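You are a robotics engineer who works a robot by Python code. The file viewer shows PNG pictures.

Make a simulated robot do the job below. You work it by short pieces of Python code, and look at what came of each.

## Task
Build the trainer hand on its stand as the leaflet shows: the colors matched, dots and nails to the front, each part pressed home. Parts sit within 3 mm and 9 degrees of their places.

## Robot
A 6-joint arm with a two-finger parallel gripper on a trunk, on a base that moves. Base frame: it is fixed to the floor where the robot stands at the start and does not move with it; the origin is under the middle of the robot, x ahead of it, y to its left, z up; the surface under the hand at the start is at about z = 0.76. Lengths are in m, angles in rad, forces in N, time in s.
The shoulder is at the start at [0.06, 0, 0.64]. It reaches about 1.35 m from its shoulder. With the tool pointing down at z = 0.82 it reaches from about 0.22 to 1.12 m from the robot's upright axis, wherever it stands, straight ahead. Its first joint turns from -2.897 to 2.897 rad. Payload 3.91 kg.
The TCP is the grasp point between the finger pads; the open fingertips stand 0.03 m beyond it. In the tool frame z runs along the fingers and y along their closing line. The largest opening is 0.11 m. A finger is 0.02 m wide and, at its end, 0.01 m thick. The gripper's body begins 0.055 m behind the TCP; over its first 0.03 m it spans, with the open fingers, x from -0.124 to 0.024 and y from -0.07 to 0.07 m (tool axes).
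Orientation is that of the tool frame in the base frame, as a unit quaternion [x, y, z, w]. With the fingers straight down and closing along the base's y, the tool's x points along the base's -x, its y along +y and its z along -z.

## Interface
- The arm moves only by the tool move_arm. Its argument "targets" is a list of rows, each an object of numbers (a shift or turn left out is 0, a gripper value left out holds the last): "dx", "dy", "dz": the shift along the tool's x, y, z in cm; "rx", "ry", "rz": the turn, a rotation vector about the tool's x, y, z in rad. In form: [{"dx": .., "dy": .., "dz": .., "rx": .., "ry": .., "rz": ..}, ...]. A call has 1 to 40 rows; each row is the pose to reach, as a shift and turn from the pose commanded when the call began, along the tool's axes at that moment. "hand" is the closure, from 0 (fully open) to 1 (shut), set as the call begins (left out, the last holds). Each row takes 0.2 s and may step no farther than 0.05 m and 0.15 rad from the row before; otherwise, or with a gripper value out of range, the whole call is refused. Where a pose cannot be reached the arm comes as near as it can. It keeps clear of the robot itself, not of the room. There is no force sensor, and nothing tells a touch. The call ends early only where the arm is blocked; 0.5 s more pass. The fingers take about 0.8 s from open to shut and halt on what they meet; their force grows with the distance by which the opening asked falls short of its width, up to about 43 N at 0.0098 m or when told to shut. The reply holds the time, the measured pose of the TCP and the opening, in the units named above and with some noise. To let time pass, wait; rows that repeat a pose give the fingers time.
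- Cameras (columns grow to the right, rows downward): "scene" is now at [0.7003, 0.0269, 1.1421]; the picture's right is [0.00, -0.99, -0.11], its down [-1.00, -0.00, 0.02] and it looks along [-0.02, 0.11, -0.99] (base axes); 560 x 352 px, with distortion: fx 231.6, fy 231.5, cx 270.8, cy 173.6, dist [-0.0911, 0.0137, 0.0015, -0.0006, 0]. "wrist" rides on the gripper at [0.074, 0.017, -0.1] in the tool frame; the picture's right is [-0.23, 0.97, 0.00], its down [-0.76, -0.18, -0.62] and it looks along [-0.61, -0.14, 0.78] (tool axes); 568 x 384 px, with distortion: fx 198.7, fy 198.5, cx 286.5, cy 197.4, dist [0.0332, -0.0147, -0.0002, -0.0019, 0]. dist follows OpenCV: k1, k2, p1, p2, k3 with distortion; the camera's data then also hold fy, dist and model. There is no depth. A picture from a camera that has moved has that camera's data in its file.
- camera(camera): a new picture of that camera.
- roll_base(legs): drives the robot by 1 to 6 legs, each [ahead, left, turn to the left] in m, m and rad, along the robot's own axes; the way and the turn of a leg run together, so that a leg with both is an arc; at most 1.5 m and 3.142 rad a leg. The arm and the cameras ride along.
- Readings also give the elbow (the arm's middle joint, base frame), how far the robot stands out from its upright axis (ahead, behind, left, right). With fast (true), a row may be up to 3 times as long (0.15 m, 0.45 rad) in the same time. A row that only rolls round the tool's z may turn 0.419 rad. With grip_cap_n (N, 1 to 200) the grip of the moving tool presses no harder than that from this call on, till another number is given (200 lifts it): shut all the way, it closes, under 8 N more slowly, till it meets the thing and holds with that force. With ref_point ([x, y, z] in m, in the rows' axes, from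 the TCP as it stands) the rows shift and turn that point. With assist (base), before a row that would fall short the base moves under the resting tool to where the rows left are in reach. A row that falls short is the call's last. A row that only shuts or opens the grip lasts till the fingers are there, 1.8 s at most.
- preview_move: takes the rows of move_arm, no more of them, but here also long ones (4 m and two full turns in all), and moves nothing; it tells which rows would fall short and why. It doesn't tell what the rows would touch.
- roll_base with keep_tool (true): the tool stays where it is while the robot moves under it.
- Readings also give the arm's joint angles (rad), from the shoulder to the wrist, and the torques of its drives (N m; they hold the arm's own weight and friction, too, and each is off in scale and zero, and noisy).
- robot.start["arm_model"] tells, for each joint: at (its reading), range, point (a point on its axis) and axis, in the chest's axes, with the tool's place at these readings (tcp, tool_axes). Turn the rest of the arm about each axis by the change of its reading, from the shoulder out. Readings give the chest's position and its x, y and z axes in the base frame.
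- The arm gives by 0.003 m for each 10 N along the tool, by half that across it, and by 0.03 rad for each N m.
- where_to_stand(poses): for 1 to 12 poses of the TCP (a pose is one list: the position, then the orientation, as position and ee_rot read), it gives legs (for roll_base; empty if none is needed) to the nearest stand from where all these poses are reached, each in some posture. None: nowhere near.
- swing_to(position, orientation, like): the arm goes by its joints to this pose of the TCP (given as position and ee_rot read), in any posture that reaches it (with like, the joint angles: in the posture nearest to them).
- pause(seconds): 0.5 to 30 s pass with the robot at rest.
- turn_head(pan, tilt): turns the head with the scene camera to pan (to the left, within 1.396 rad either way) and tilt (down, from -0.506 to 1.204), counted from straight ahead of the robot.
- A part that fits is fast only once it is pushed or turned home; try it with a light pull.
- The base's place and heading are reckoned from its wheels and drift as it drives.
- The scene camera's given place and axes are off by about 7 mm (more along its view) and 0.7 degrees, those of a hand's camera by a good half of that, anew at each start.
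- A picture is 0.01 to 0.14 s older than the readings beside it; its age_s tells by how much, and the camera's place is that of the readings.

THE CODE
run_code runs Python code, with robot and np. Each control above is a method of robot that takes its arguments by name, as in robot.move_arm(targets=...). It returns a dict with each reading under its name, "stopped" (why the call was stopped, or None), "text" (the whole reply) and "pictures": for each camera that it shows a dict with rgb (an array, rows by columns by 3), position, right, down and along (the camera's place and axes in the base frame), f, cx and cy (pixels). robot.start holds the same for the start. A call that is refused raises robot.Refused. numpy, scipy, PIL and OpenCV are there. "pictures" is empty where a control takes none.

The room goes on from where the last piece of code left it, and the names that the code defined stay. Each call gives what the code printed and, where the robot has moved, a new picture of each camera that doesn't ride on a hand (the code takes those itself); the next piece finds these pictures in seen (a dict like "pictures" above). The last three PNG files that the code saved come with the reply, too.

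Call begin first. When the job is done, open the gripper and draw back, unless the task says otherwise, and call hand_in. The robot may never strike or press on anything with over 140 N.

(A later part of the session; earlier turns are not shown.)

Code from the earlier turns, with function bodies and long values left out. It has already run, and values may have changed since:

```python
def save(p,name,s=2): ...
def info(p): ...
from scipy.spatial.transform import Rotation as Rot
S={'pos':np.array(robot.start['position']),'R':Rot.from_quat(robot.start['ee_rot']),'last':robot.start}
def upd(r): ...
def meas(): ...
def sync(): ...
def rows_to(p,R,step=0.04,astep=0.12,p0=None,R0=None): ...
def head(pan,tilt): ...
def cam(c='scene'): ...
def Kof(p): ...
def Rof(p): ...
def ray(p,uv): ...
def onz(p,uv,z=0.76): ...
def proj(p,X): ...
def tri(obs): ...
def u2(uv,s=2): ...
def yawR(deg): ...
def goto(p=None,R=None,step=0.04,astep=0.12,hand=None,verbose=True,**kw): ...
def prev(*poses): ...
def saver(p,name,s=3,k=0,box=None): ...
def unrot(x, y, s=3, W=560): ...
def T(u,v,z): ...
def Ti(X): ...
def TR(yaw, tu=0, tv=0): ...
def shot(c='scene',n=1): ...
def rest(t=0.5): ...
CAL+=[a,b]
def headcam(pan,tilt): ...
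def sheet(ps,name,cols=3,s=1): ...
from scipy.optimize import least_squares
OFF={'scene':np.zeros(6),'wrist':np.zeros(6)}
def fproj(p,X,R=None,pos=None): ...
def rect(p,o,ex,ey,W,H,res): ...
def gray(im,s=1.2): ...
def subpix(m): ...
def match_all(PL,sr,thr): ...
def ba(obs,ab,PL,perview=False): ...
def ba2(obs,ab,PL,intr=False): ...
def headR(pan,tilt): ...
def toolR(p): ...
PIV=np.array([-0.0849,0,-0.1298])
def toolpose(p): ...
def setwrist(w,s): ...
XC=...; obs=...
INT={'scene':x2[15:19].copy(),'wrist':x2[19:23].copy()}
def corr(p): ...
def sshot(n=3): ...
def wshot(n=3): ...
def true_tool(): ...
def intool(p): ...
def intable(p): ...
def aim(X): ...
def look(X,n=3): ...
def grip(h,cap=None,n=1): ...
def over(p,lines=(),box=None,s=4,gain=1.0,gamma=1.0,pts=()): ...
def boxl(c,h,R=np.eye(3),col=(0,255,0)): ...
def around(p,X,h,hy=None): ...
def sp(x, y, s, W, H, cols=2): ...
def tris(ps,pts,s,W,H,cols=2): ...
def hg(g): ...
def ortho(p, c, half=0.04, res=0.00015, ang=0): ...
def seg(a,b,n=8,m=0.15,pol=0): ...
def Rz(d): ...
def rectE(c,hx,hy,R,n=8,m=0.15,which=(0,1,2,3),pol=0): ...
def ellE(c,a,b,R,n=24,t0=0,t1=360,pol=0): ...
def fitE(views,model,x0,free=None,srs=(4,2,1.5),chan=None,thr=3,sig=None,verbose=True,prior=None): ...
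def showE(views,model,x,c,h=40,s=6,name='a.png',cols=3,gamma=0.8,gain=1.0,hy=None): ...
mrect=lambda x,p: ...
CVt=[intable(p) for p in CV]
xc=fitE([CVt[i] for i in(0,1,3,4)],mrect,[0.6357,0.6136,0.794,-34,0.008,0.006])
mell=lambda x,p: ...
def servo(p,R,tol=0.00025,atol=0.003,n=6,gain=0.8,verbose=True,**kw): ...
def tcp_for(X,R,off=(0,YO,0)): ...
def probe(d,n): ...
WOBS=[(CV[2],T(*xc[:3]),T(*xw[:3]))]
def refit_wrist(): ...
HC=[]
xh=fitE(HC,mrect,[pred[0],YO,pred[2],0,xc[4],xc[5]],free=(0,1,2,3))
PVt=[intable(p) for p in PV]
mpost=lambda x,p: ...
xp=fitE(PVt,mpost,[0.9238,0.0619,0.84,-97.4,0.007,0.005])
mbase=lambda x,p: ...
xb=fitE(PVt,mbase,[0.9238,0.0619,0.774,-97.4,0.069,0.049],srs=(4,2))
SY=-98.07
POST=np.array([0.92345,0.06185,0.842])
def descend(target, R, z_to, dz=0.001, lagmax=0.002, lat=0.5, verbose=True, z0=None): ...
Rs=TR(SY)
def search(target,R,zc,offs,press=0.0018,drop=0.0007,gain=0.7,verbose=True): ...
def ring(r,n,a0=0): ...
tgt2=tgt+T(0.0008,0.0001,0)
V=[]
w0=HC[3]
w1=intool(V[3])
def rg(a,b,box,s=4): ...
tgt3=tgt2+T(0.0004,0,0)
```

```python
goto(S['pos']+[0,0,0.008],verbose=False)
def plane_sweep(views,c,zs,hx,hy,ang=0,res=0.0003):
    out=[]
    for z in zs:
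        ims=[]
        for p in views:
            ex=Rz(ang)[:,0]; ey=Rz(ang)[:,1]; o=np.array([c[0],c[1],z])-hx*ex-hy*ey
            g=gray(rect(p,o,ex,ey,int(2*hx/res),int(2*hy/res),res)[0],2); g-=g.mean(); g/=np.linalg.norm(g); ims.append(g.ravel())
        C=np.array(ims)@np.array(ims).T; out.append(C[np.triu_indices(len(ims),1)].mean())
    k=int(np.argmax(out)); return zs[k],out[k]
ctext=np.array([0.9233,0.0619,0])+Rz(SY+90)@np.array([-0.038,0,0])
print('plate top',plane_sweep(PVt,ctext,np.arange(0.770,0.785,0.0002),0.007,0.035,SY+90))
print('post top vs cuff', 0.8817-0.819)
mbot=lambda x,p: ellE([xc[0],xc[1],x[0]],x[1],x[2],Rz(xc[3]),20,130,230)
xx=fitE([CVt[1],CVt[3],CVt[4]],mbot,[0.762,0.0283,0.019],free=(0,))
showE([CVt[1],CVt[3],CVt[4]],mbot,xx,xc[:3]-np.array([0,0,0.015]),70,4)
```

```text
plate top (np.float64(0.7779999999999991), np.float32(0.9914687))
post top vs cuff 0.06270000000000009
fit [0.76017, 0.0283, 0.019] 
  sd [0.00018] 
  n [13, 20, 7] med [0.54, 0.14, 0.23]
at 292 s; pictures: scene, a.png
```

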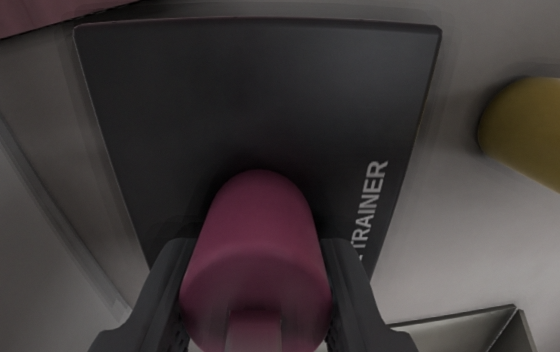

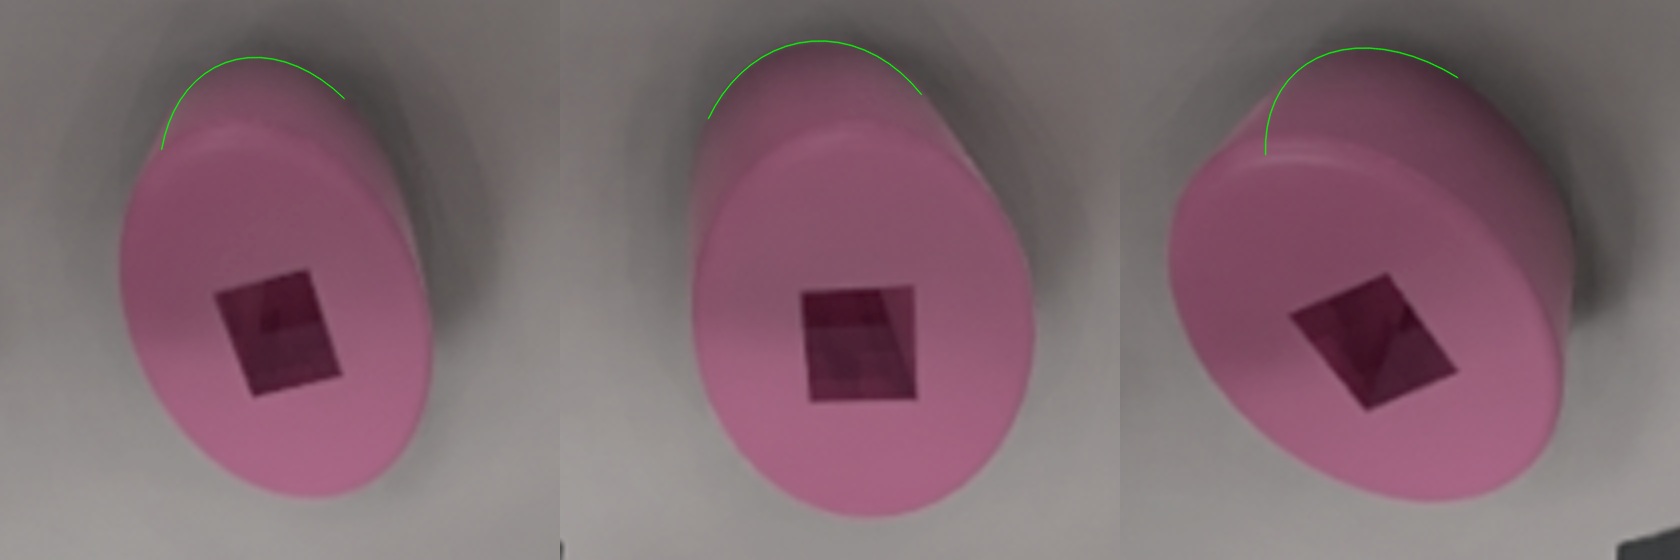

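```python
def pull(zhome,to=0.002,step=0.001):
    tq0=None
    for d in np.arange(0,to+1e-6,step):
        p=S['pos'].copy(); p[2]=zhome-S['lag0']+d; r=goto(p,verbose=False); t,_=true_tool()
        if tq0 is None: tq0=np.array(r['joint torques'])
        print('pull %.1f rise %.2f'%(d*1000,(t[2]-zhome)*1000),(np.array(r['joint torques'])-tq0).round(1)[[0,1,3]])
pull(0.8191,0.003)
```

```text
pull 0.0 rise -0.00 [0. 0. 0.]
pull 1.0 rise -0.03 [ 0.7 -1.7 -1.3]
pull 2.0 rise 0.34 [-0.9 -2.5 -2. ]
pull 3.0 rise 0.97 [-1.7 -3.7 -1.3]
at 293 s; pictures: scene
```

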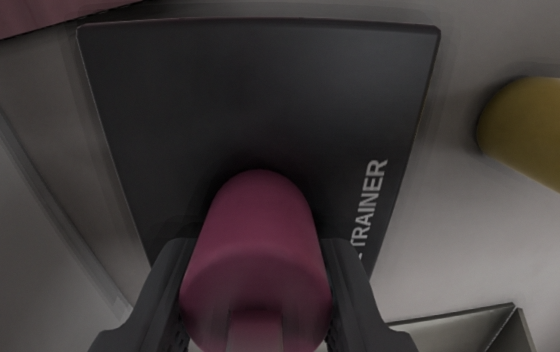

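```python
p=S['pos'].copy(); p[2]=0.8191-S['lag0']-0.010; goto(p,step=0.003,verbose=False); print(Ti(true_tool()[0]),S['last']['joint torques'])
p[2]=0.8191-S['lag0']-0.001; goto(p,step=0.003,verbose=False); print(Ti(true_tool()[0]),S['last']['joint torques'])
grip(hg(0.055),n=3)
goto(S['pos']+[0,0,0.08],step=0.02); rest()
V=[]
for pn in (0,0.3,-0.3): head(pn,0.42); rest(); V.append(intable(sshot()))
xb2=fitE(V,mbase,xb,free=(0,1,3),srs=(4,2)); xp2=fitE(V,mpost,xp,free=(0,1,2,3))
xe2=fitE(V,mell,[POST[0],POST[1],0.8118,SY,0.0283,0.019],free=(0,1,2))
showE(V,lambda x,p:mpost(xp2,p)+mell(xe2,p),xp2,xp2[:3]-np.array([0,0,0.02]),90,3,gamma=0.6)
```

```text
[0.9239 0.0629 0.819 ] [-3.55, -36.58, -0.73, -10.06, 0.99, 0.22, -0.14]
[0.9241 0.0628 0.819 ] [-0.7, -50.52, -0.64, -20.67, 0.49, -0.64, -0.23]
gap 0.0548 None
at [0.8603 0.339  0.8984] err mm [-0.9  1.   2.8] ang [-0.004 -0.001 -0.001] gap 0.0548 q [-0.401, 0.483, 0.0, 1.234, 0.0, 1.421, 1.803] t 298.0
fit [0.92328, 0.06204, 0.77542, -98.08531, 0.06982, 0.04965] 
  sd [2e-05, 2e-05, 0.03006] 
  n [78, 77, 79] med [0.1, 0.1, 0.09]
fit [0.92345, 0.06179, 0.84151, -98.35416, 0.00796, 0.00587] 
  sd [3e-05, 7e-05, 7e-05, 0.37967] 
  n [30, 31, 32] med [0.43, 0.17, 0.11]
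fit [0.92327, 0.06131, 0.81162, -98.07, 0.0283, 0.019] 
  sd [4e-05, 5e-05, 0.00011] 
  n [39, 37, 38] med [0.4, 0.35, 0.5]
at 304 s; pictures: scene, a.png
```

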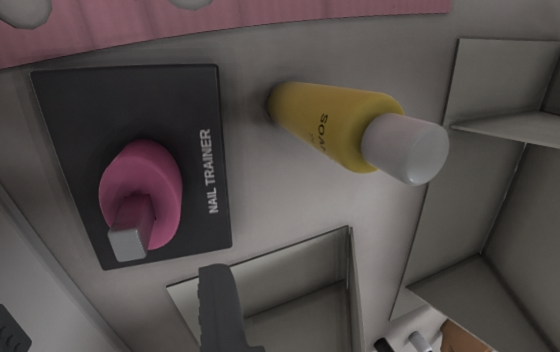

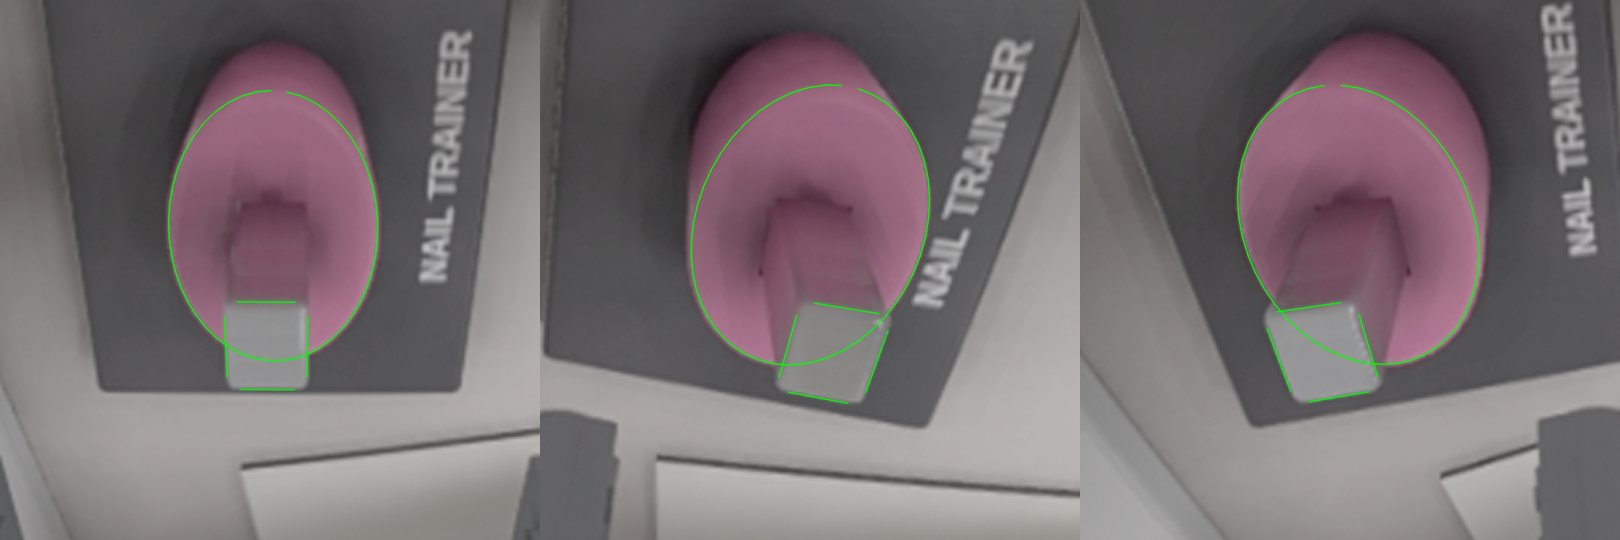

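```python
head(0,0.48); rest(); FT=[intool(sshot())]
for pp,y in (((0.915,0.05,0.98),SY),((0.90,0.04,1.10),SY),((0.80,0.05,1.16),SY),((0.72,0.1,1.18),-50),((0.6,0.3,1.18),-50),((0.6,0.3,1.18),20),((0.5,0.55,1.15),20),((0.5,0.57,1.10),90),((0.5,0.58,1.0),90)):
    goto(T(*pp),TR(y),verbose=False); rest(); FT.append(intool(sshot()))
g=FT[0]['gap']
def mfing(x,p):
    g=p['gap']; E=[]
    for sgn in(1,-1):
        y=x[1]+sgn*(g/2+x[3])
        E+=[seg((x[0]-0.01,y+sgn*0.001,0.03+x[2]),(x[0]-0.01,y+sgn*0.007,0.03+x[2]),5,0.0)]
        E+=[seg((x[0]-0.01,y,0.03+x[2]),(x[0]+0.01,y,0.03+x[2]),8,0.1)]
        E+=[seg((x[0]+0.01,y,0.03+x[2]),(x[0]+0.01,y,0.005+x[2]),10,0.1)]
    return E
for p in FT:
    x=fitE([p],mfing,[0,0,0,0.0003],free=(0,1,3),verbose=False); t,R=p['tool']
    print((x*1000).round(2),p['head'],p['q'],(R.T@(p['tcp']-t)*1000).round(1),(R.T@((Rot.from_quat(p['quat'])*Rot.from_matrix(R).inv()).as_rotvec())*1000).round(1))
showE([FT[0],FT[-1]],mfing,x,np.array([0,0,0.02]),170,2.5,cols=2,hy=90,gamma=0.6)
```

```text
[-0.39 -0.63  0.    1.06] [0.0, 0.478] [-0.401, 0.483, 0.0, 1.234, 0.0, 1.421, 1.803] [-0.4 -1.2 -0.1] [ 1.3 -0.7  0.4]
[-0.28 -0.63  0.    1.05] [0.0, 0.478] [-0.387, 0.469, 0.0, 1.101, 0.0, 1.567, 1.789] [-0.6 -0.6 -0.8] [ 1.3 -0.7  0.4]
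[-0.38  0.04  0.    0.4 ] [0.0, 0.478] [-0.377, 0.487, 0.0, 0.85, 0.0, 1.801, 1.778] [ 0.5 -0.5 -0.4] [ 1.3 -0.7  0.4]
[-0.47 -0.62  0.    1.06] [0.0, 0.478] [-0.403, 0.302, 0.0, 1.023, 0.0, 1.815, 1.805] [-0.9  0.4  0.8] [ 1.3 -0.7  0.4]
[ 0.32  0.57  0.   -0.41] [0.0, 0.478] [-0.487, 0.169, 0.0, 1.162, -0.003, 1.799, 1.052] [ 0.6  0.6 -0.1] [2.1 0.6 0.7]
[ 0.29 -0.01  0.    0.18] [0.0, 0.478] [-0.836, 0.091, 0.0, 1.264, -0.002, 1.784, 1.403] [-0.6 -0.4 -0.5] [0.8 0.1 0.2]
[ 0.99 -0.39  0.    1.08] [0.0, 0.478] [-0.84, 0.094, 0.0, 1.258, -0.005, 1.789, 0.19] [ 0.2 -0.7  0. ] [1.  1.2 0.3]
[ 1.08 -0.44  0.    1.1 ] [0.0, 0.478] [-1.218, 0.243, 0.0, 1.127, -0.002, 1.772, 0.56] [0.8 0.9 1. ] [ 2.9 -1.2  0.5]
[0.72 0.62 0.   1.13] [0.0, 0.478] [-1.234, 0.251, 0.0, 1.208, -0.002, 1.679, -0.644] [ 0.4 -1.1 -0.4] [ 1.2 -2.7  0.6]
[0.73 0.63 0.   1.12] [0.0, 0.478] [-1.241, 0.246, 0.0, 1.4, -0.002, 1.492, -0.635] [-0.9  1.3  0.2] [-0.3 -1.7  0.2]
at 326 s; pictures: scene, a.png
```

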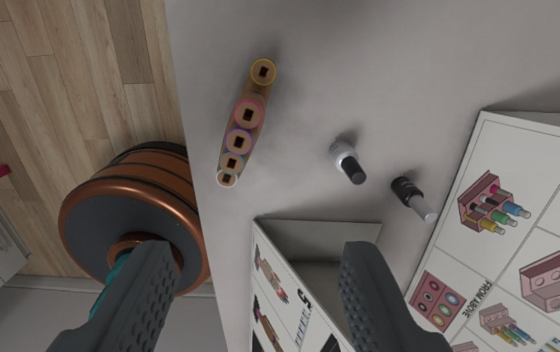

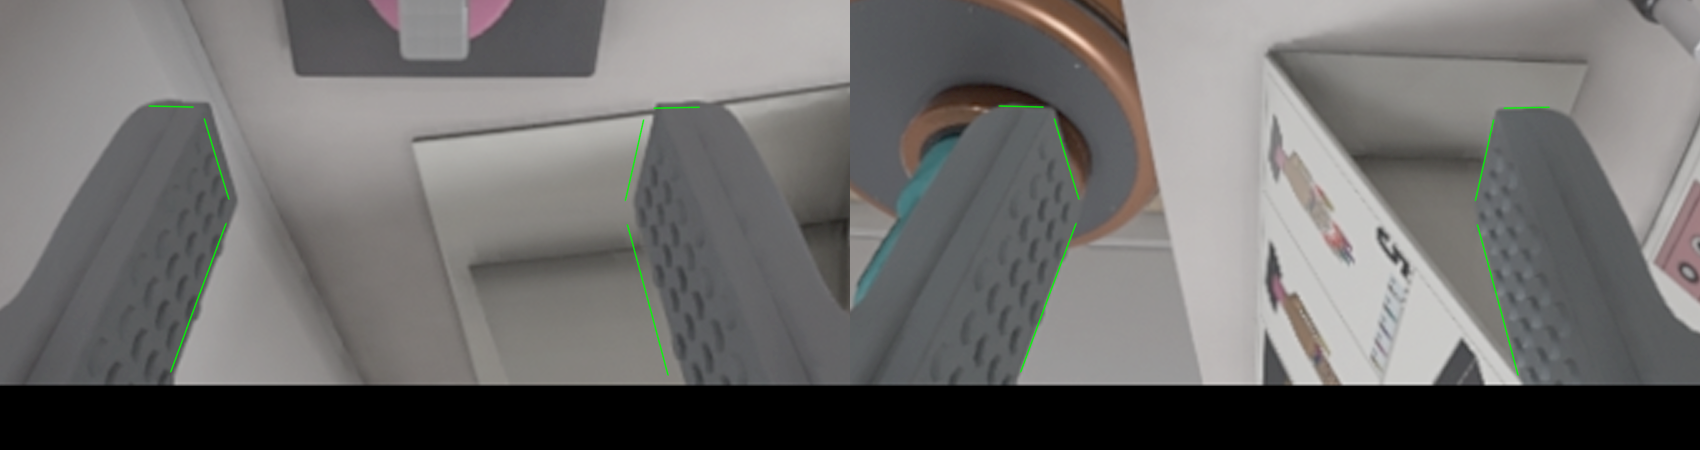

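```python
groups={}
for i,j,u,v in obs:
    p=CAL[int(i)]
    if p['cam']=='wrist':
        g_=groups.setdefault(int(i),[p,[],[]]); g_[1].append(XC[int(j)]); g_[2].append((u,v))
exw=[(w['raw'],X,fproj(w,Xs)) for w,X,Xs in WOBS]
def resd(x,split=False):
    OFF['wrist']=x[:6]; INT['wrist']=x[6:10]; d=T(*x[10:13])
    a=[(fproj(corr(p),np.array(X)-d)-np.array(uv)) for p,X,uv in groups.values()]; b=[(fproj(corr(p),X-d)-uv) for p,X,uv in exw]
    if split: return a,b
    return np.r_[np.vstack(a).ravel(),3*np.hstack(b)]
s=least_squares(resd,np.r_[OFF['wrist'],INT['wrist'],0,0,0],x_scale=1e-3,loss='soft_l1',f_scale=0.5); a_,b_=resd(s.x,True)
print(s.x*1000,np.sqrt((np.vstack(a_)**2).mean())); print([r.mean(0).round(2).tolist() for r in a_],np.round(b_,2))
```

```text
[-4.9144  3.7833  8.5658 -0.3887  2.2256 -1.8168  3.6236 -1.651  -2.2929  1.2088 -0.4917 -0.4038 -0.2029] 0.15548404629428875
[[0.03, 0.03], [0.06, -0.02], [0.02, 0.04], [0.21, -0.11], [0.05, 0.05], [-0.08, -0.07], [-0.01, 0.08], [-0.21, 0.07], [-0.02, 0.12], [0.19, -0.08], [-0.09, -0.09], [-0.14, -0.12], [-0.3, -0.24]] [[ 0.24 -0.05]
 [ 0.12  0.11]
 [ 0.02  0.11]
 [ 0.03  0.1 ]]
at 326 s; pictures: none, as the robot has not moved
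```

```python
DW=np.array([-0.00062,-0.00049,-0.0002])
s=least_squares(lambda x:resd(np.r_[x,DW]),s.x[:10],x_scale=1e-3,loss='soft_l1',f_scale=0.5); resd(np.r_[s.x,DW])
def toolpose(p):
    raw=p.get('raw',p); Rt=toolR(p); Hh=headR(*p['head'])
    return raw['position']-Rt@(PIV-0.0251*Hh[:,1]+0.0979*Hh[:,2])+T(*DW),Rt
YO=0.0
PA=[]; PCt=T(0.478,0.578,0.85)
goto(T(0.5,0.62,0.97),TR(90)); goto(T(0.45,0.52,0.97),TR(70)); PA.append(look(PCt))
goto(T(0.49,0.63,0.97),TR(70)); PA.append(look(PCt))
goto(T(0.49,0.63,1.0),TR(-111)); goto(T(0.505,0.66,0.94),TR(-111)); PA.append(look(PCt))
goto(T(0.48,0.585,0.94),TR(-111)); PA.append(look(PCt))
goto(T(0.40,0.66,0.94),TR(-111)); goto(T(0.32,0.71,0.90),TR(-111));goto(T(0.32,0.71,0.82),TR(-111)); PA.append(look(T(0.478,0.578,0.80)))
goto(T(0.32,0.71,0.94),TR(-111)); goto(T(0.66,0.64,0.94),TR(-111)); PA.append(look(T(0.478,0.578,0.80)))
PAt=[intable(p) for p in PA]
sheet([over(p,(),around(p,np.array([0.478,0.585,0.82]),130),2.3,gamma=0.8) for p in PAt],'a.png',3)
```

```text
at [0.2902 0.7411 0.9704] err mm [-0.2 -0.6  0.4] ang [-0.006 -0.001  0.001] gap 0.0548 q [-1.272, 0.305, 0.0, 1.372, -0.003, 1.463, -0.606] t 327.0
at [0.2745 0.6342 0.9693] err mm [ 1.7  2.9 -0.7] ang [-0.003  0.003 -0.004] gap 0.0548 q [-1.246, 0.122, 0.0, 1.614, 0.002, 1.405, -0.278] t 328.1
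at [0.2782 0.7476 0.9739] err mm [ 0.3 -0.6  3.9] ang [-0.003  0.    -0.002] gap 0.0548 q [-1.288, 0.311, 0.0, 1.36, 0.0, 1.47, -0.237] t 331.0
STOPPED None
clock: 338.0
position: [0.2766, 0.7485, 0.9978]
ee_rot: [0.837, 0.547, 0.004, 0.003]
finger_gap: 0.0548
joint angles: [-1.292, 0.311, 0.0, 1.314, -0.009, 1.513, -3.009]
joint torques: [1.14, -43.57, -0.6, -22.08, -0.14, -0.02, -0.12]
elbow: [0.1211, 0.2146, 1.1906]
out of reach, approached as far as the arm can: row 25 (row 25: joint 6 at its end (1 is at the shoulder); short by 0.002 m and 0.122 rad)
joints allow a turn about the tool's z of: [5.934, 0.0]
robot x, y, heading: [-0.0022, -0.0032, -0.004]
stands out: [0.345, 0.305, 0.835, 0.305]
chest position: [0.0616, 0.0028, 0.6389]
chest axes: [[1.0, 0.0, -0.0018], [0.0, 1.0, -0.0034], [0.0018, 0.0034, 1.0]]
head pan, tilt: [-0.026, 0.482]
at [0.2766 0.7485 0.9978] err mm [-1.3  0.3 -2.2] ang [ 0.001 -0.01  -0.352] gap 0.0548 q [-1.292, 0.311, 0.0, 1.314, -0.009, 1.513, -3.009] t 338.0
STOPPED None
clock: 338.6
position: [0.2767, 0.7498, 0.9972]
ee_rot: [0.837, 0.547, 0.003, 0.004]
finger_gap: 0.0548
joint angles: [-1.293, 0.314, 0.0, 1.312, -0.009, 1.513, -3.007]
joint torques: [0.52, -44.38, -0.74, -21.3, -0.05, -0.06, -0.14]
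elbow: [0.1224, 0.2182, 1.1897]
out of reach, approached as far as the arm can: row 1 (row 1: joint 6 at its end (1 is at the shoulder); short by 0.021 m and 0.122 rad)
joints allow a turn about the tool's z of: [5.934, 0.0]
robot x, y, heading: [-0.0022, -0.0032, -0.004]
stands out: [0.345, 0.305, 0.836, 0.305]
chest position: [0.0616, 0.0028, 0.6389]
chest axes: [[1.0, 0.0, -0.0019], [0.0, 1.0, -0.0035], [0.0019, 0.0035, 1.0]]
head pan, tilt: [-0.026, 0.482]
at [0.2767 0.7498 0.9972] err mm [ -6.5 -31.5  57.2] ang [-0.002 -0.01  -0.352] gap 0.0548 q [-1.293, 0.314, 0.0, 1.312, -0.009, 1.513, -3.007] t 338.6
STOPPED None
clock: 340.8
position: [0.2749, 0.7491, 0.9959]
ee_rot: [0.837, 0.547, 0.003, 0.004]
finger_gap: 0.0548
joint angles: [-1.293, 0.312, 0.0, 1.318, -0.009, 1.508, -3.005]
joint torques: [1.57, -44.89, -0.64, -21.51, -0.1, -0.02, -0.2]
elbow: [0.1215, 0.2179, 1.1887]
out of reach, approached as far as the arm can: row 1 (row 1: joint 6 at its end (1 is at the shoulder); short by 0.024 m and 0.122 rad)
joints allow a turn about the tool's z of: [5.934, 0.0]
robot x, y, heading: [-0.0022, -0.0032, -0.004]
stands out: [0.344, 0.305, 0.836, 0.305]
chest position: [0.0616, 0.0028, 0.6389]
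chest axes: [[1.0, 0.0, -0.0019], [0.0, 1.0, -0.0035], [0.0019, 0.0035, 1.0]]
head pan, tilt: [0.091, 0.22]
at [0.2749 0.7491 0.9959] err mm [-7.  46.8 55.9] ang [-0.002 -0.01  -0.352] gap 0.0548 q [-1.293, 0.312, 0.0, 1.318, -0.009, 1.508, -3.005] t 340.8
STOPPED None
clock: 343.1
position: [0.2618, 0.7483, 0.99]
ee_rot: [0.83, 0.557, 0.004, 0.006]
finger_gap: 0.0548
joint angles: [-1.312, 0.307, 0.0, 1.337, -0.016, 1.499, -3.009]
joint torques: [0.47, -43.5, -0.89, -21.91, -0.06, 0.05, -0.16]
elbow: [0.114, 0.2161, 1.1916]
out of reach, approached as far as the arm can: row 1 (row 1: joint 6 at its end (1 is at the shoulder); short by 0.022 m and 0.105 rad)
joints allow a turn about the tool's z of: [5.934, 0.0]
robot x, y, heading: [-0.0022, -0.0032, -0.004]
stands out: [0.329, 0.305, 0.837, 0.305]
chest position: [0.0616, 0.0028, 0.6389]
chest axes: [[1.0, -0.0001, -0.0019], [0.0001, 1.0, -0.0034], [0.0019, 0.0034, 1.0]]
head pan, tilt: [0.098, 0.227]
at [0.2618 0.7483 0.99  ] err mm [78.8 -1.4 50. ] ang [-0.003 -0.014 -0.328] gap 0.0548 q [-1.312, 0.307, 0.0, 1.337, -0.016, 1.499, -3.009] t 343.1
STOPPED None
clock: 344.0
position: [0.2161, 0.7556, 0.9661]
ee_rot: [0.814, 0.581, 0.009, 0.008]
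finger_gap: 0.0548
joint angles: [-1.374, 0.298, 0.0, 1.389, -0.024, 1.45, -3.007]
joint torques: [1.04, -43.05, -0.79, -21.86, -0.04, -0.04, -0.18]
elbow: [0.1016, 0.2135, 1.1898]
out of reach, approached as far as the arm can: row 2 (row 2: joint 6 at its end (1 is at the shoulder); short by 0.027 m and 0.07 rad)
joints allow a turn about the tool's z of: [5.934, 0.0]
robot x, y, heading: [-0.0022, -0.0032, -0.004]
stands out: [0.305, 0.305, 0.847, 0.305]
chest position: [0.0615, 0.0028, 0.6389]
chest axes: [[1.0, -0.0001, -0.0016], [0.0001, 1.0, -0.0034], [0.0016, 0.0034, 1.0]]
head pan, tilt: [0.098, 0.227]
at [0.2161 0.7556 0.9661] err mm [124.4 -17.8  66.1] ang [ 0.001 -0.024 -0.27 ] gap 0.0548 q [-1.374, 0.298, 0.0, 1.389, -0.024, 1.45, -3.007] t 344.0
STOPPED None
clock: 344.8
position: [0.1837, 0.759, 0.9301]
ee_rot: [0.8, 0.6, 0.008, 0.008]
finger_gap: 0.0548
joint angles: [-1.417, 0.298, 0.0, 1.454, -0.024, 1.384, -3.009]
joint torques: [1.08, -43.35, -0.59, -21.41, -0.1, -0.03, -0.18]
elbow: [0.0933, 0.215, 1.194]
out of reach, approached as far as the arm can: row 2 (row 2: joint 6 at its end (1 is at the shoulder); short by 0.027 m and 0.07 rad)
joints allow a turn about the tool's z of: [5.934, 0.0]
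robot x, y, heading: [-0.0022, -0.0032, -0.004]
stands out: [0.305, 0.305, 0.853, 0.305]
chest position: [0.0613, 0.0028, 0.6389]
chest axes: [[1.0, -0.0002, -0.0014], [0.0002, 1.0, -0.0035], [0.0014, 0.0035, 1.0]]
head pan, tilt: [0.098, 0.227]
at [0.1837 0.759  0.9301] err mm [ 92.  -14.4 110.1] ang [-0.001 -0.023 -0.223] gap 0.0548 q [-1.417, 0.298, 0.0, 1.454, -0.024, 1.384, -3.009] t 344.8
STOPPED None
clock: 347.1
position: [0.1616, 0.7633, 0.9321]
ee_rot: [0.79, 0.613, 0.01, 0.013]
finger_gap: 0.0548
joint angles: [-1.449, 0.302, 0.0, 1.449, -0.033, 1.393, -3.007]
joint torques: [0.92, -43.88, -0.88, -21.57, -0.08, 0.04, -0.17]
elbow: [0.0848, 0.2182, 1.1917]
out of reach, approached as far as the arm can: row 1 (row 1: joint 6 at its end (1 is at the shoulder); short by 0.008 m and 0.052 rad)
joints allow a turn about the tool's z of: [5.934, 0.0]
robot x, y, heading: [-0.0022, -0.0032, -0.004]
stands out: [0.305, 0.305, 0.858, 0.305]
chest position: [0.0612, 0.0029, 0.6389]
chest axes: [[1.0, -0.0002, -0.0013], [0.0002, 1.0, -0.0035], [0.0013, 0.0035, 1.0]]
head pan, tilt: [0.394, 0.264]
at [0.1616 0.7633 0.9321] err mm [ 69.9 -10.1  -7.9] ang [-0.005 -0.032 -0.19 ] gap 0.0548 q [-1.449, 0.302, 0.0, 1.449, -0.033, 1.393, -3.007] t 347.1
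STOPPED None
clock: 347.7
position: [0.1695, 0.7649, 0.9327]
ee_rot: [0.792, 0.61, 0.011, 0.01]
finger_gap: 0.0548
joint angles: [-1.438, 0.304, 0.0, 1.443, -0.031, 1.388, -3.009]
joint torques: [0.86, -43.19, -0.6, -21.59, -0.09, -0.02, -0.19]
elbow: [0.0889, 0.2214, 1.193]
out of reach, approached as far as the arm can: row 1 (row 1: joint 6 at its end (1 is at the shoulder); short by 0.031 m and 0.035 rad)
joints allow a turn about the tool's z of: [5.934, 0.0]
robot x, y, heading: [-0.0022, -0.0032, -0.004]
stands out: [0.305, 0.305, 0.859, 0.305]
chest position: [0.0613, 0.0028, 0.6389]
chest axes: [[1.0, 0.0001, -0.0014], [-0.0001, 1.0, -0.0035], [0.0014, 0.0035, 1.0]]
head pan, tilt: [0.394, 0.264]
at [0.1695 0.7649 0.9327] err mm [-267.5  -43.9   -7.3] ang [ 0.001 -0.03  -0.197] gap 0.0548 q [-1.438, 0.304, 0.0, 1.443, -0.031, 1.388, -3.009] t 347.7
at 349 s; pictures: scene, a.png
```

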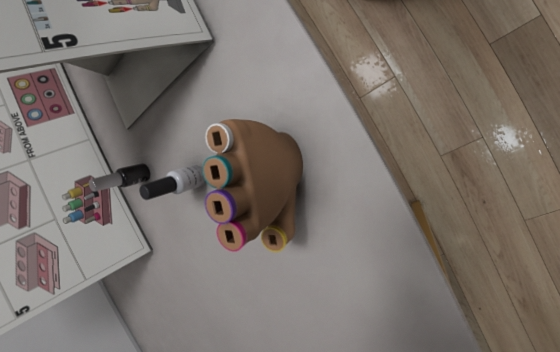

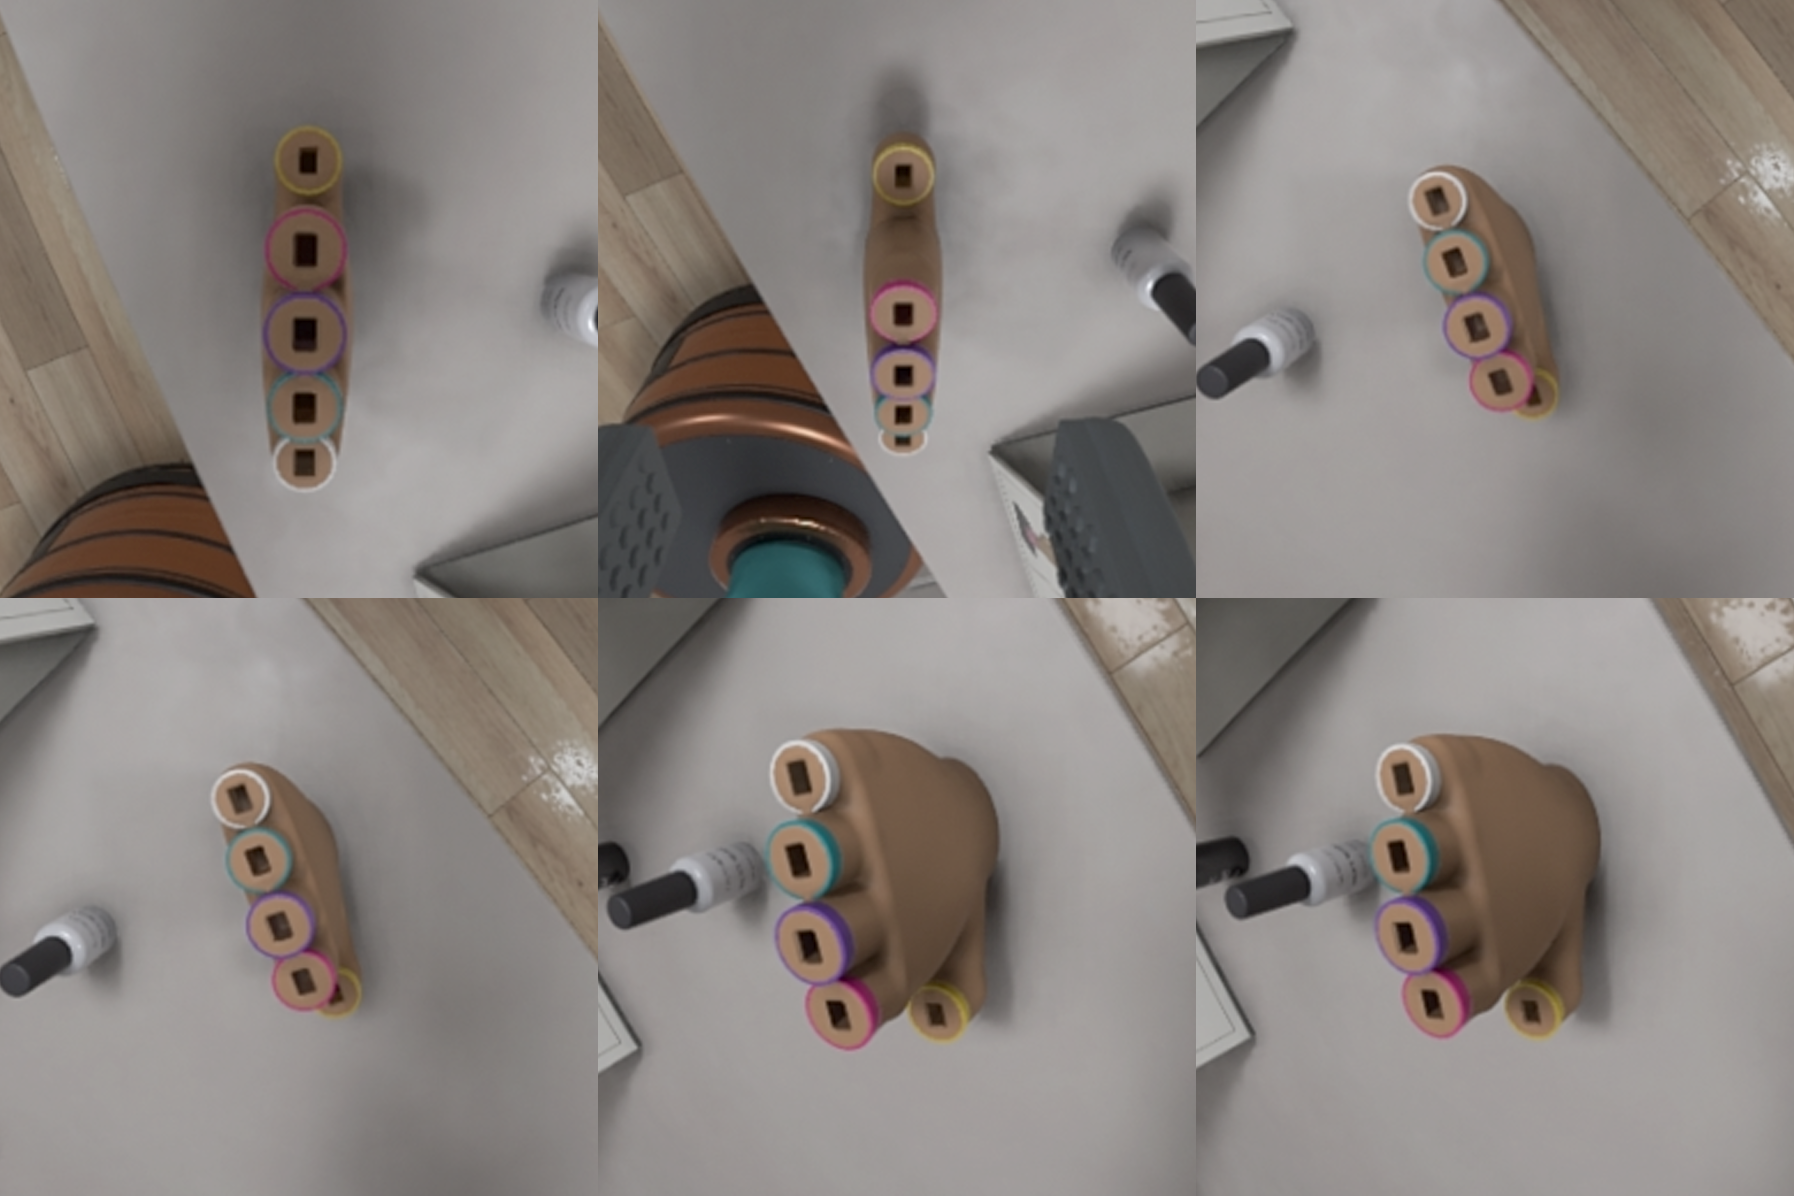

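```python
class Halt(Exception): pass
def goto(p=None,R=None,step=0.04,astep=0.12,hand=None,verbose=False,**kw):
    p=S['pos'].copy() if p is None else np.array(p,float); R=S['R'] if R is None else R
    rv=(S['R'].inv()*R).as_rotvec()
    if np.linalg.norm(rv)>2.6: raise Halt('turn too large for one move')
    rows=rows_to(p,R,step,astep)
    if len(rows)>40:
        goto((p+S['pos'])/2,S['R']*Rot.from_rotvec(rv/2),step,astep,hand,verbose,**kw)
        return goto(p,R,step,astep,hand,verbose,**kw)
    if len(rows)>2:
        t=prev((p,R))['text']
        if 'every row' not in t: raise Halt(t)
    if hand is not None: kw['hand']=hand
    r=upd(robot.move_arm(targets=rows,**kw))
    S['pos'],S['R']=p,R
    pm,Rm=meas(); e=pm-p; ea=(Rm*R.inv()).as_rotvec()
    if r['stopped'] or 'out of reach' in r['text']:
        print(r['text']); sync(); raise Halt('stopped: %s'%r['stopped'])
    if verbose: print('at',Ti(pm).round(4),'err mm',np.round(e*1000,1),'ang',np.round(ea,3),'gap',r['finger_gap'],'q',r['joint angles'])
    return r
sync()
goto(T(0.42,0.67,1.0),TR(170),verbose=True); goto(None,TR(70)); goto(None,TR(-30)); goto(T(0.505,0.66,0.98),TR(-111),verbose=True)
# re-level the commanded orientation against the true one
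t,Rt=true_tool(); print(Ti((Rt*TR(-111).inv()).as_rotvec()), Ti(t-S['pos']))
```

```text
at [0.4189 0.6715 0.9998] err mm [-1.5  1.1 -0.2] ang [-0.006 -0.004 -0.005] gap 0.0548 q [-1.395, 0.314, 0.0, 1.307, -0.005, 1.522, -1.874]
at [0.5053 0.6615 0.9808] err mm [-0.2  1.5  0.8] ang [-0.003  0.003 -0.003] gap 0.0548 q [-1.295, 0.377, 0.0, 1.251, 0.0, 1.511, 2.929]
[-0.002   0.0032 -0.002 ] [-0.0003  0.0012 -0.0003]
at 362 s; pictures: scene
```

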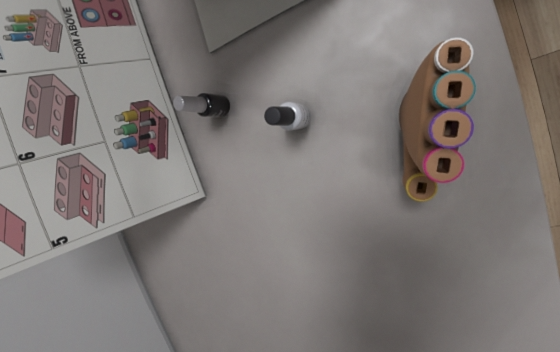

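```python
goto(T(0.505,0.66,0.94)); PA.append(look(PCt))
goto(T(0.48,0.585,0.94)); PA.append(look(PCt))
goto(T(0.42,0.66,0.95),TR(-90)); goto(T(0.29,0.68,0.93)); goto(T(0.29,0.68,0.82),verbose=True); PA.append(look(T(0.478,0.578,0.80)))
goto(T(0.29,0.70,0.95)); goto(T(0.50,0.72,0.95)); goto(T(0.66,0.68,0.93),TR(-100)); goto(T(0.66,0.68,0.86),verbose=True); PA.append(look(T(0.478,0.578,0.80)))
goto(T(0.64,0.68,0.96))
PAt=[intable(p) for p in PA]
sheet([over(p,(),around(p,np.array([0.478,0.585,0.82]),130),3,gamma=0.8) for p in PAt[6:]],'a.png',2)
```

```text
at [0.2914 0.6822 0.8205] err mm [0.7 2.6 0.5] ang [-0.004 -0.002  0.003] gap 0.0548 q [-1.555, 0.286, 0.0, 1.679, -0.002, 1.176, 2.82]
at [0.6608 0.6806 0.8614] err mm [0.6 0.8 1.4] ang [-0.006  0.002  0.002] gap 0.0548 q [-1.166, 0.595, 0.0, 1.119, -0.002, 1.428, 2.604]
at 382 s; pictures: scene, a.png
```

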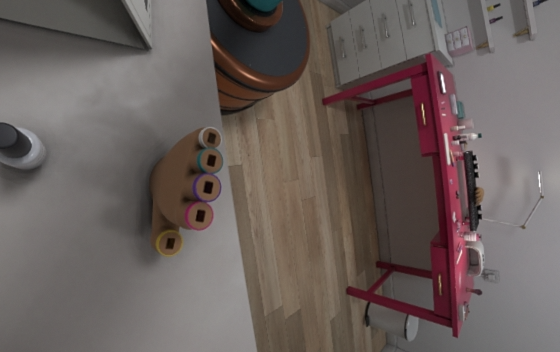

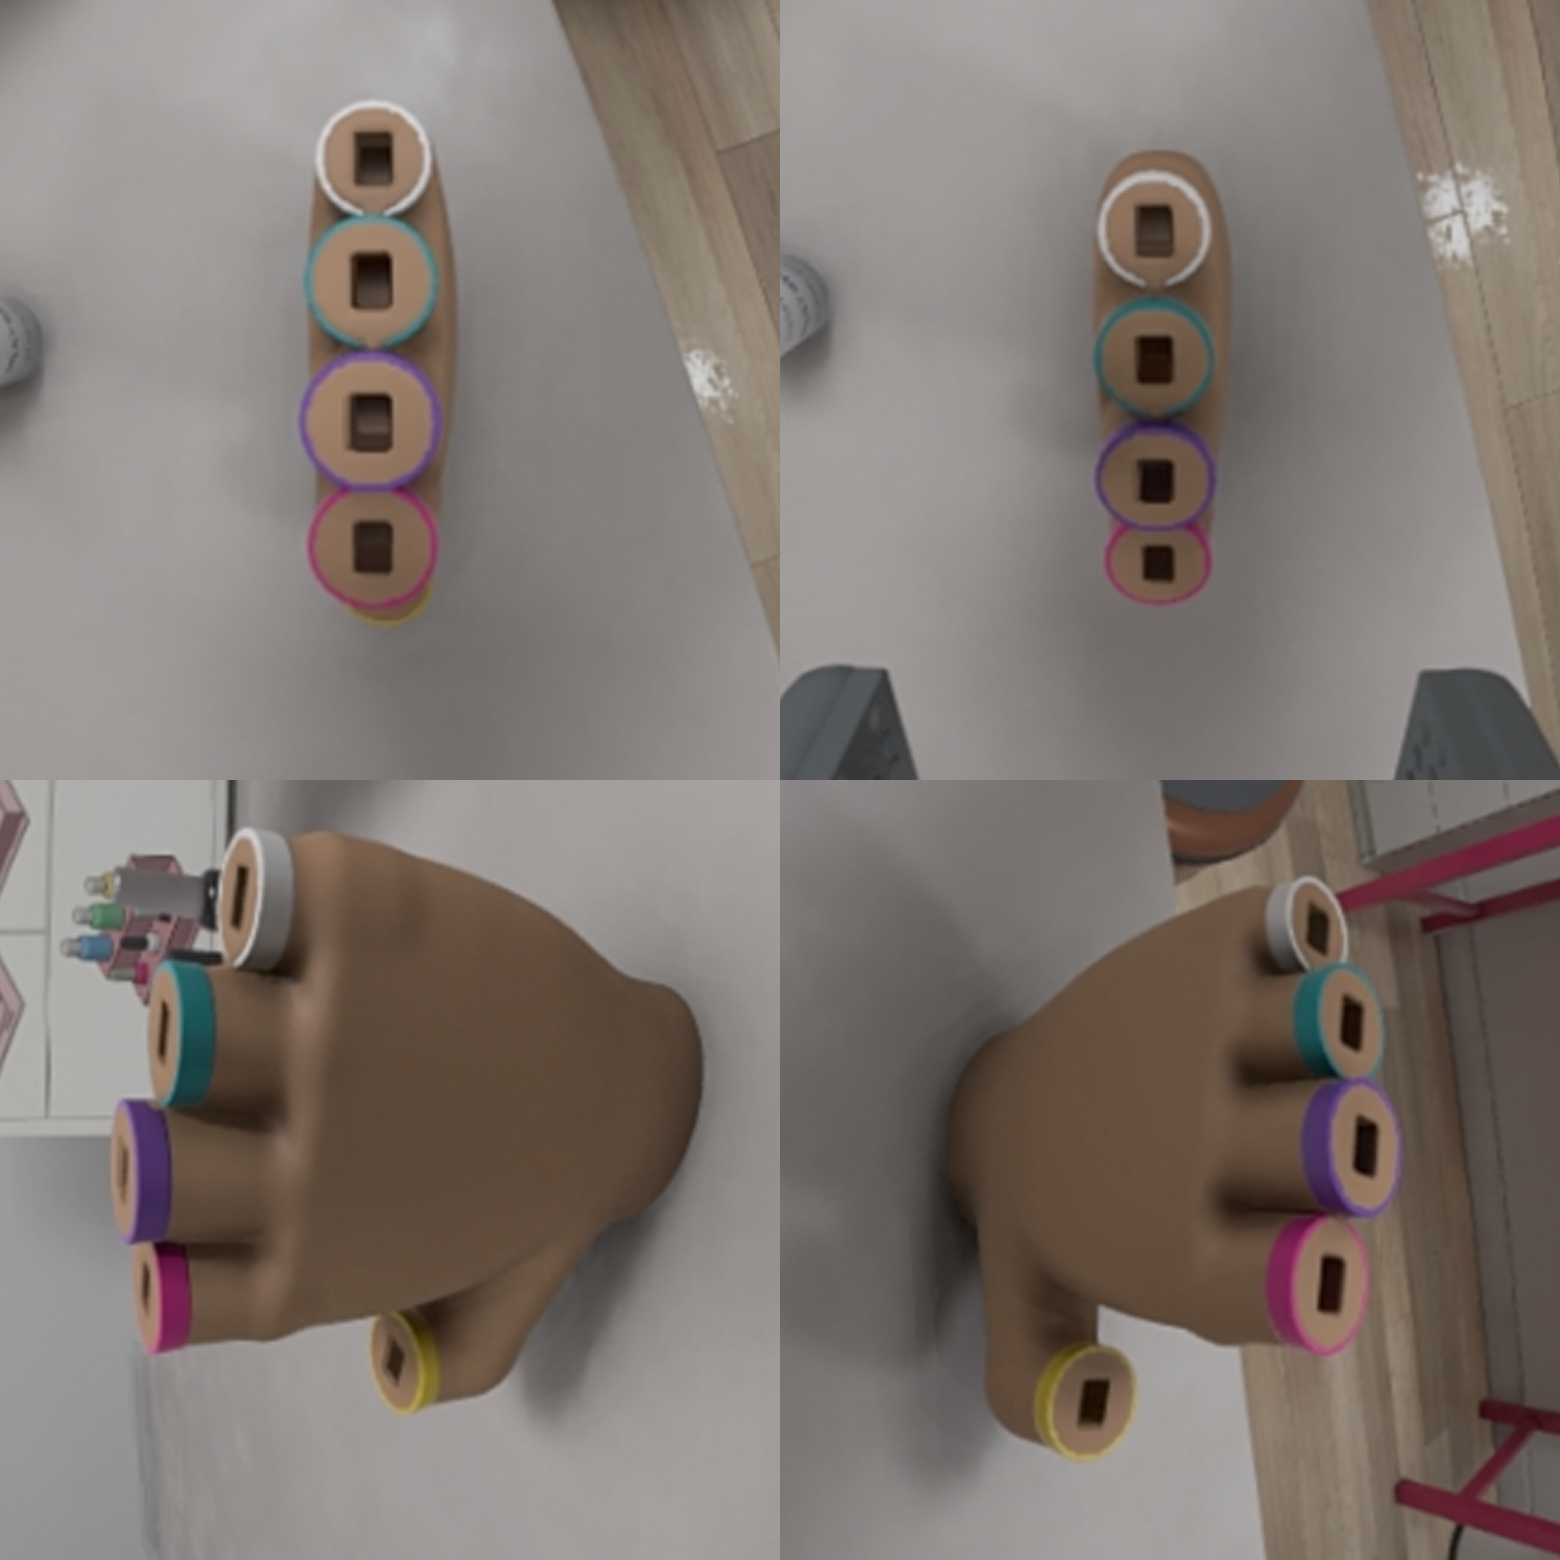

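```python
init=dict(thumb=(0.4975,0.628,0.812),index=(0.4873,0.6018,0.8615),mid=(0.4799,0.5825,0.8656),ring=(0.4724,0.5636,0.8608),pinky=(0.4656,0.5455,0.852))
vs=dict(thumb=(0,1,4,5,9),index=(0,1,2,4,5,6,7,9),mid=(0,1,2,4,5,6,7,9),ring=(0,1,2,4,5,6,7,9),pinky=(0,2,4,5,6,7,9))
x_,e_=tri([(PAt[0],((308+0.5)/2.3-0.5+around(PAt[0],np.array([0.478,0.585,0.82]),130)[0],(160+0.5)/2.3-0.5+around(PAt[0],np.array([0.478,0.585,0.82]),130)[1])),(PAt[9],((1095-780+.5)/3-0.5+around(PAt[9],np.array([0.478,0.585,0.82]),130)[0],(1403-780+.5)/3-0.5+around(PAt[9],np.array([0.478,0.585,0.82]),130)[1]))]); print(x_,e_); init['thumb']=tuple(x_)
mhole=lambda x,p: rectE(x[:3],x[4],x[5],Rz(x[3]),n=6,m=0.2,pol=0)
SK={}
for k in init:
    print(k); SK[k]=fitE([PAt[i] for i in vs[k]],mhole,[*init[k],68.9,0.0042,0.0031],srs=(2.5,1.5,1.2))
P=np.array([SK[k][:3] for k in SK]); c=P[:,:2].mean(0); d=np.linalg.svd(P[:,:2]-c)[2][0]; d*=np.sign(d[1]); PANG=np.degrees(np.arctan2(d[1],d[0])); print(PANG,((P[:,:2]-c)@np.array([[d[0],-d[1]],[d[1],d[0]]])*1000).round(2))
def mwrist(x,p):
    R=Rz(PANG); v=R.T@(p['position']-np.array(x[:3])); 
    t0,t1=(15,165) if v[1]>0 else (195,345)
    t0,t1=((75,170) if v[1]>0 else (190,295))
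    return ellE(x[:3],x[3],x[4],R,30,t0,t1)
c0=(P[2,:2]+P[3,:2])/2
sheet([over(PAt[i],[e[0] for e in ellE([*c0,0.7605],0.0275,0.018,Rz(PANG),60)],around(PAt[i],np.array([*c0,0.77]),65),5,gamma=0.7) for i in (4,5,8,9)],'a.png',2)
```

```text
[0.4963 0.6272 0.8101] [[0.0, -0.1], [0.0, -0.2]]
thumb
fit [0.49617, 0.62716, 0.80934, 69.45164, 0.0043, 0.00308] 
  sd [6e-05, 4e-05, 0.0001, 1.1606, 4e-05, 5e-05] 
  n [24, 24, 24, 24, 24] med [0.07, 0.09, 0.06, 0.06, 0.21]
index
fit [0.48636, 0.60161, 0.85948, 68.90695, 0.00419, 0.00299] 
  sd [3e-05, 3e-05, 4e-05, 0.71317, 2e-05, 3e-05] 
  n [24, 24, 24, 24, 24, 24, 24, 24] med [0.11, 0.04, 0.07, 0.06, 0.13, 0.18, 0.1, 0.1]
mid
fit [0.47902, 0.58243, 0.86359, 68.99777, 0.00433, 0.00305] 
  sd [3e-05, 3e-05, 4e-05, 0.73222, 2e-05, 3e-05] 
  n [24, 24, 24, 24, 24, 24, 24, 24] med [0.16, 0.17, 0.09, 0.1, 0.14, 0.17, 0.13, 0.08]
ring
fit [0.47171, 0.5632, 0.85954, 69.32674, 0.00423, 0.00304] 
  sd [3e-05, 2e-05, 4e-05, 0.67287, 2e-05, 3e-05] 
  n [24, 24, 24, 24, 24, 24, 24, 24] med [0.08, 0.14, 0.04, 0.18, 0.17, 0.15, 0.05, 0.14]
pinky
fit [0.46479, 0.54507, 0.85143, 69.1914, 0.00422, 0.00303] 
  sd [3e-05, 3e-05, 5e-05, 0.77408, 3e-05, 3e-05] 
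  n [24, 24, 24, 24, 24, 24, 24] med [0.08, 0.05, 0.13, 0.15, 0.06, 0.19, 0.16]
69.08747317350034 [[ 46.33  -0.03]
 [ 18.96   0.02]
 [ -1.58   0.02]
 [-22.15  -0.01]
 [-41.56  -0.02]]
at 382 s; pictures: a.png
```

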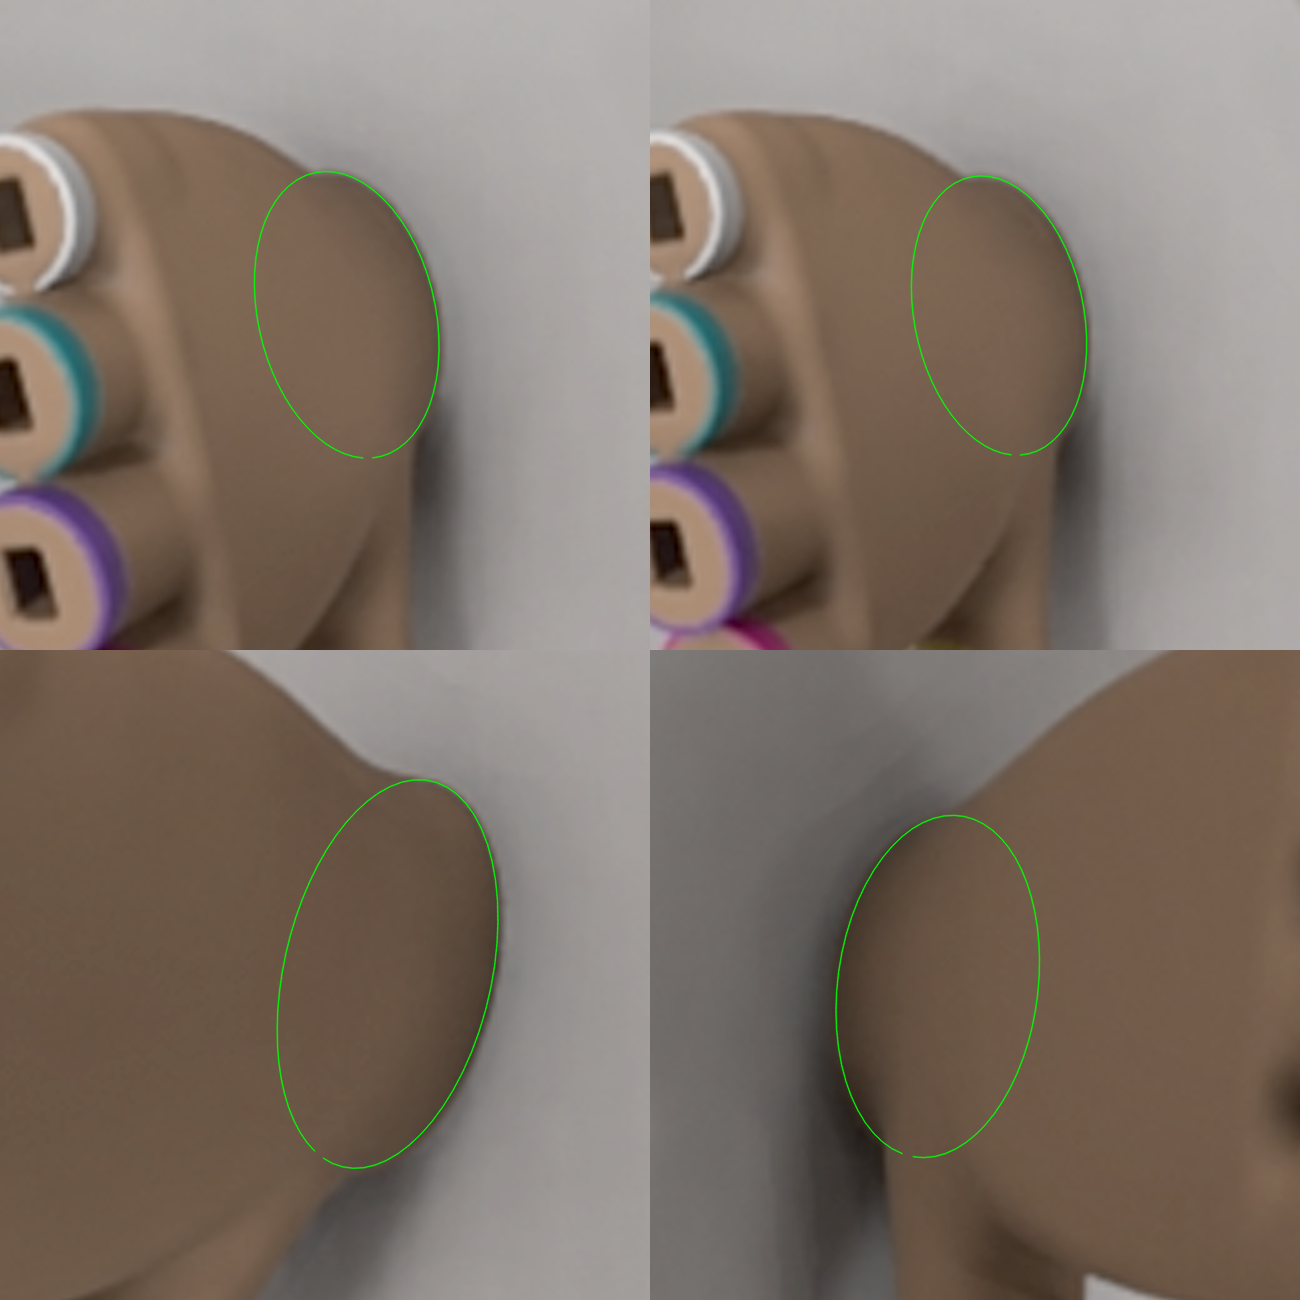

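```python
def mwrist(x,p):
    R=Rz(PANG); v=R.T@(p['position']-np.array(x[:3])); 
    t0,t1=((45,180) if v[1]>0 else (200,310))
    return ellE(x[:3],x[3],x[4],R,40,t0,t1)
chroma=lambda im:(im[...,0]-im[...,2])/(im.sum(2)+20)*600
VV=[PAt[i] for i in (4,5,8,9)]
for ch in (chroma,None):
    xwr=fitE(VV,mwrist,[*c0,0.7605,0.0275,0.018],free=(0,1,3,4),chan=ch,srs=(2,1.5))
    print((Rz(PANG)[:2,:2].T@(xwr[:2]-c0)*1000).round(2))
showE(VV,mwrist,xwr,np.array([*c0,0.765]),50,6,cols=2,gamma=0.7)
```

```text
fit [0.47583, 0.57339, 0.7605, 0.02796, 0.01855] 
  sd [5e-05, 9e-05, 0.00012, 4e-05] 
  n [40, 40, 40, 40] med [0.09, 0.05, 0.14, 0.06]
[ 0.7  -0.23]
fit [0.4757, 0.57321, 0.7605, 0.0281, 0.01898] 
  sd [6e-05, 0.0001, 0.00013, 4e-05] 
  n [39, 40, 40, 31] med [0.09, 0.05, 0.08, 0.12]
[ 0.49 -0.16]
at 382 s; pictures: a.png
```

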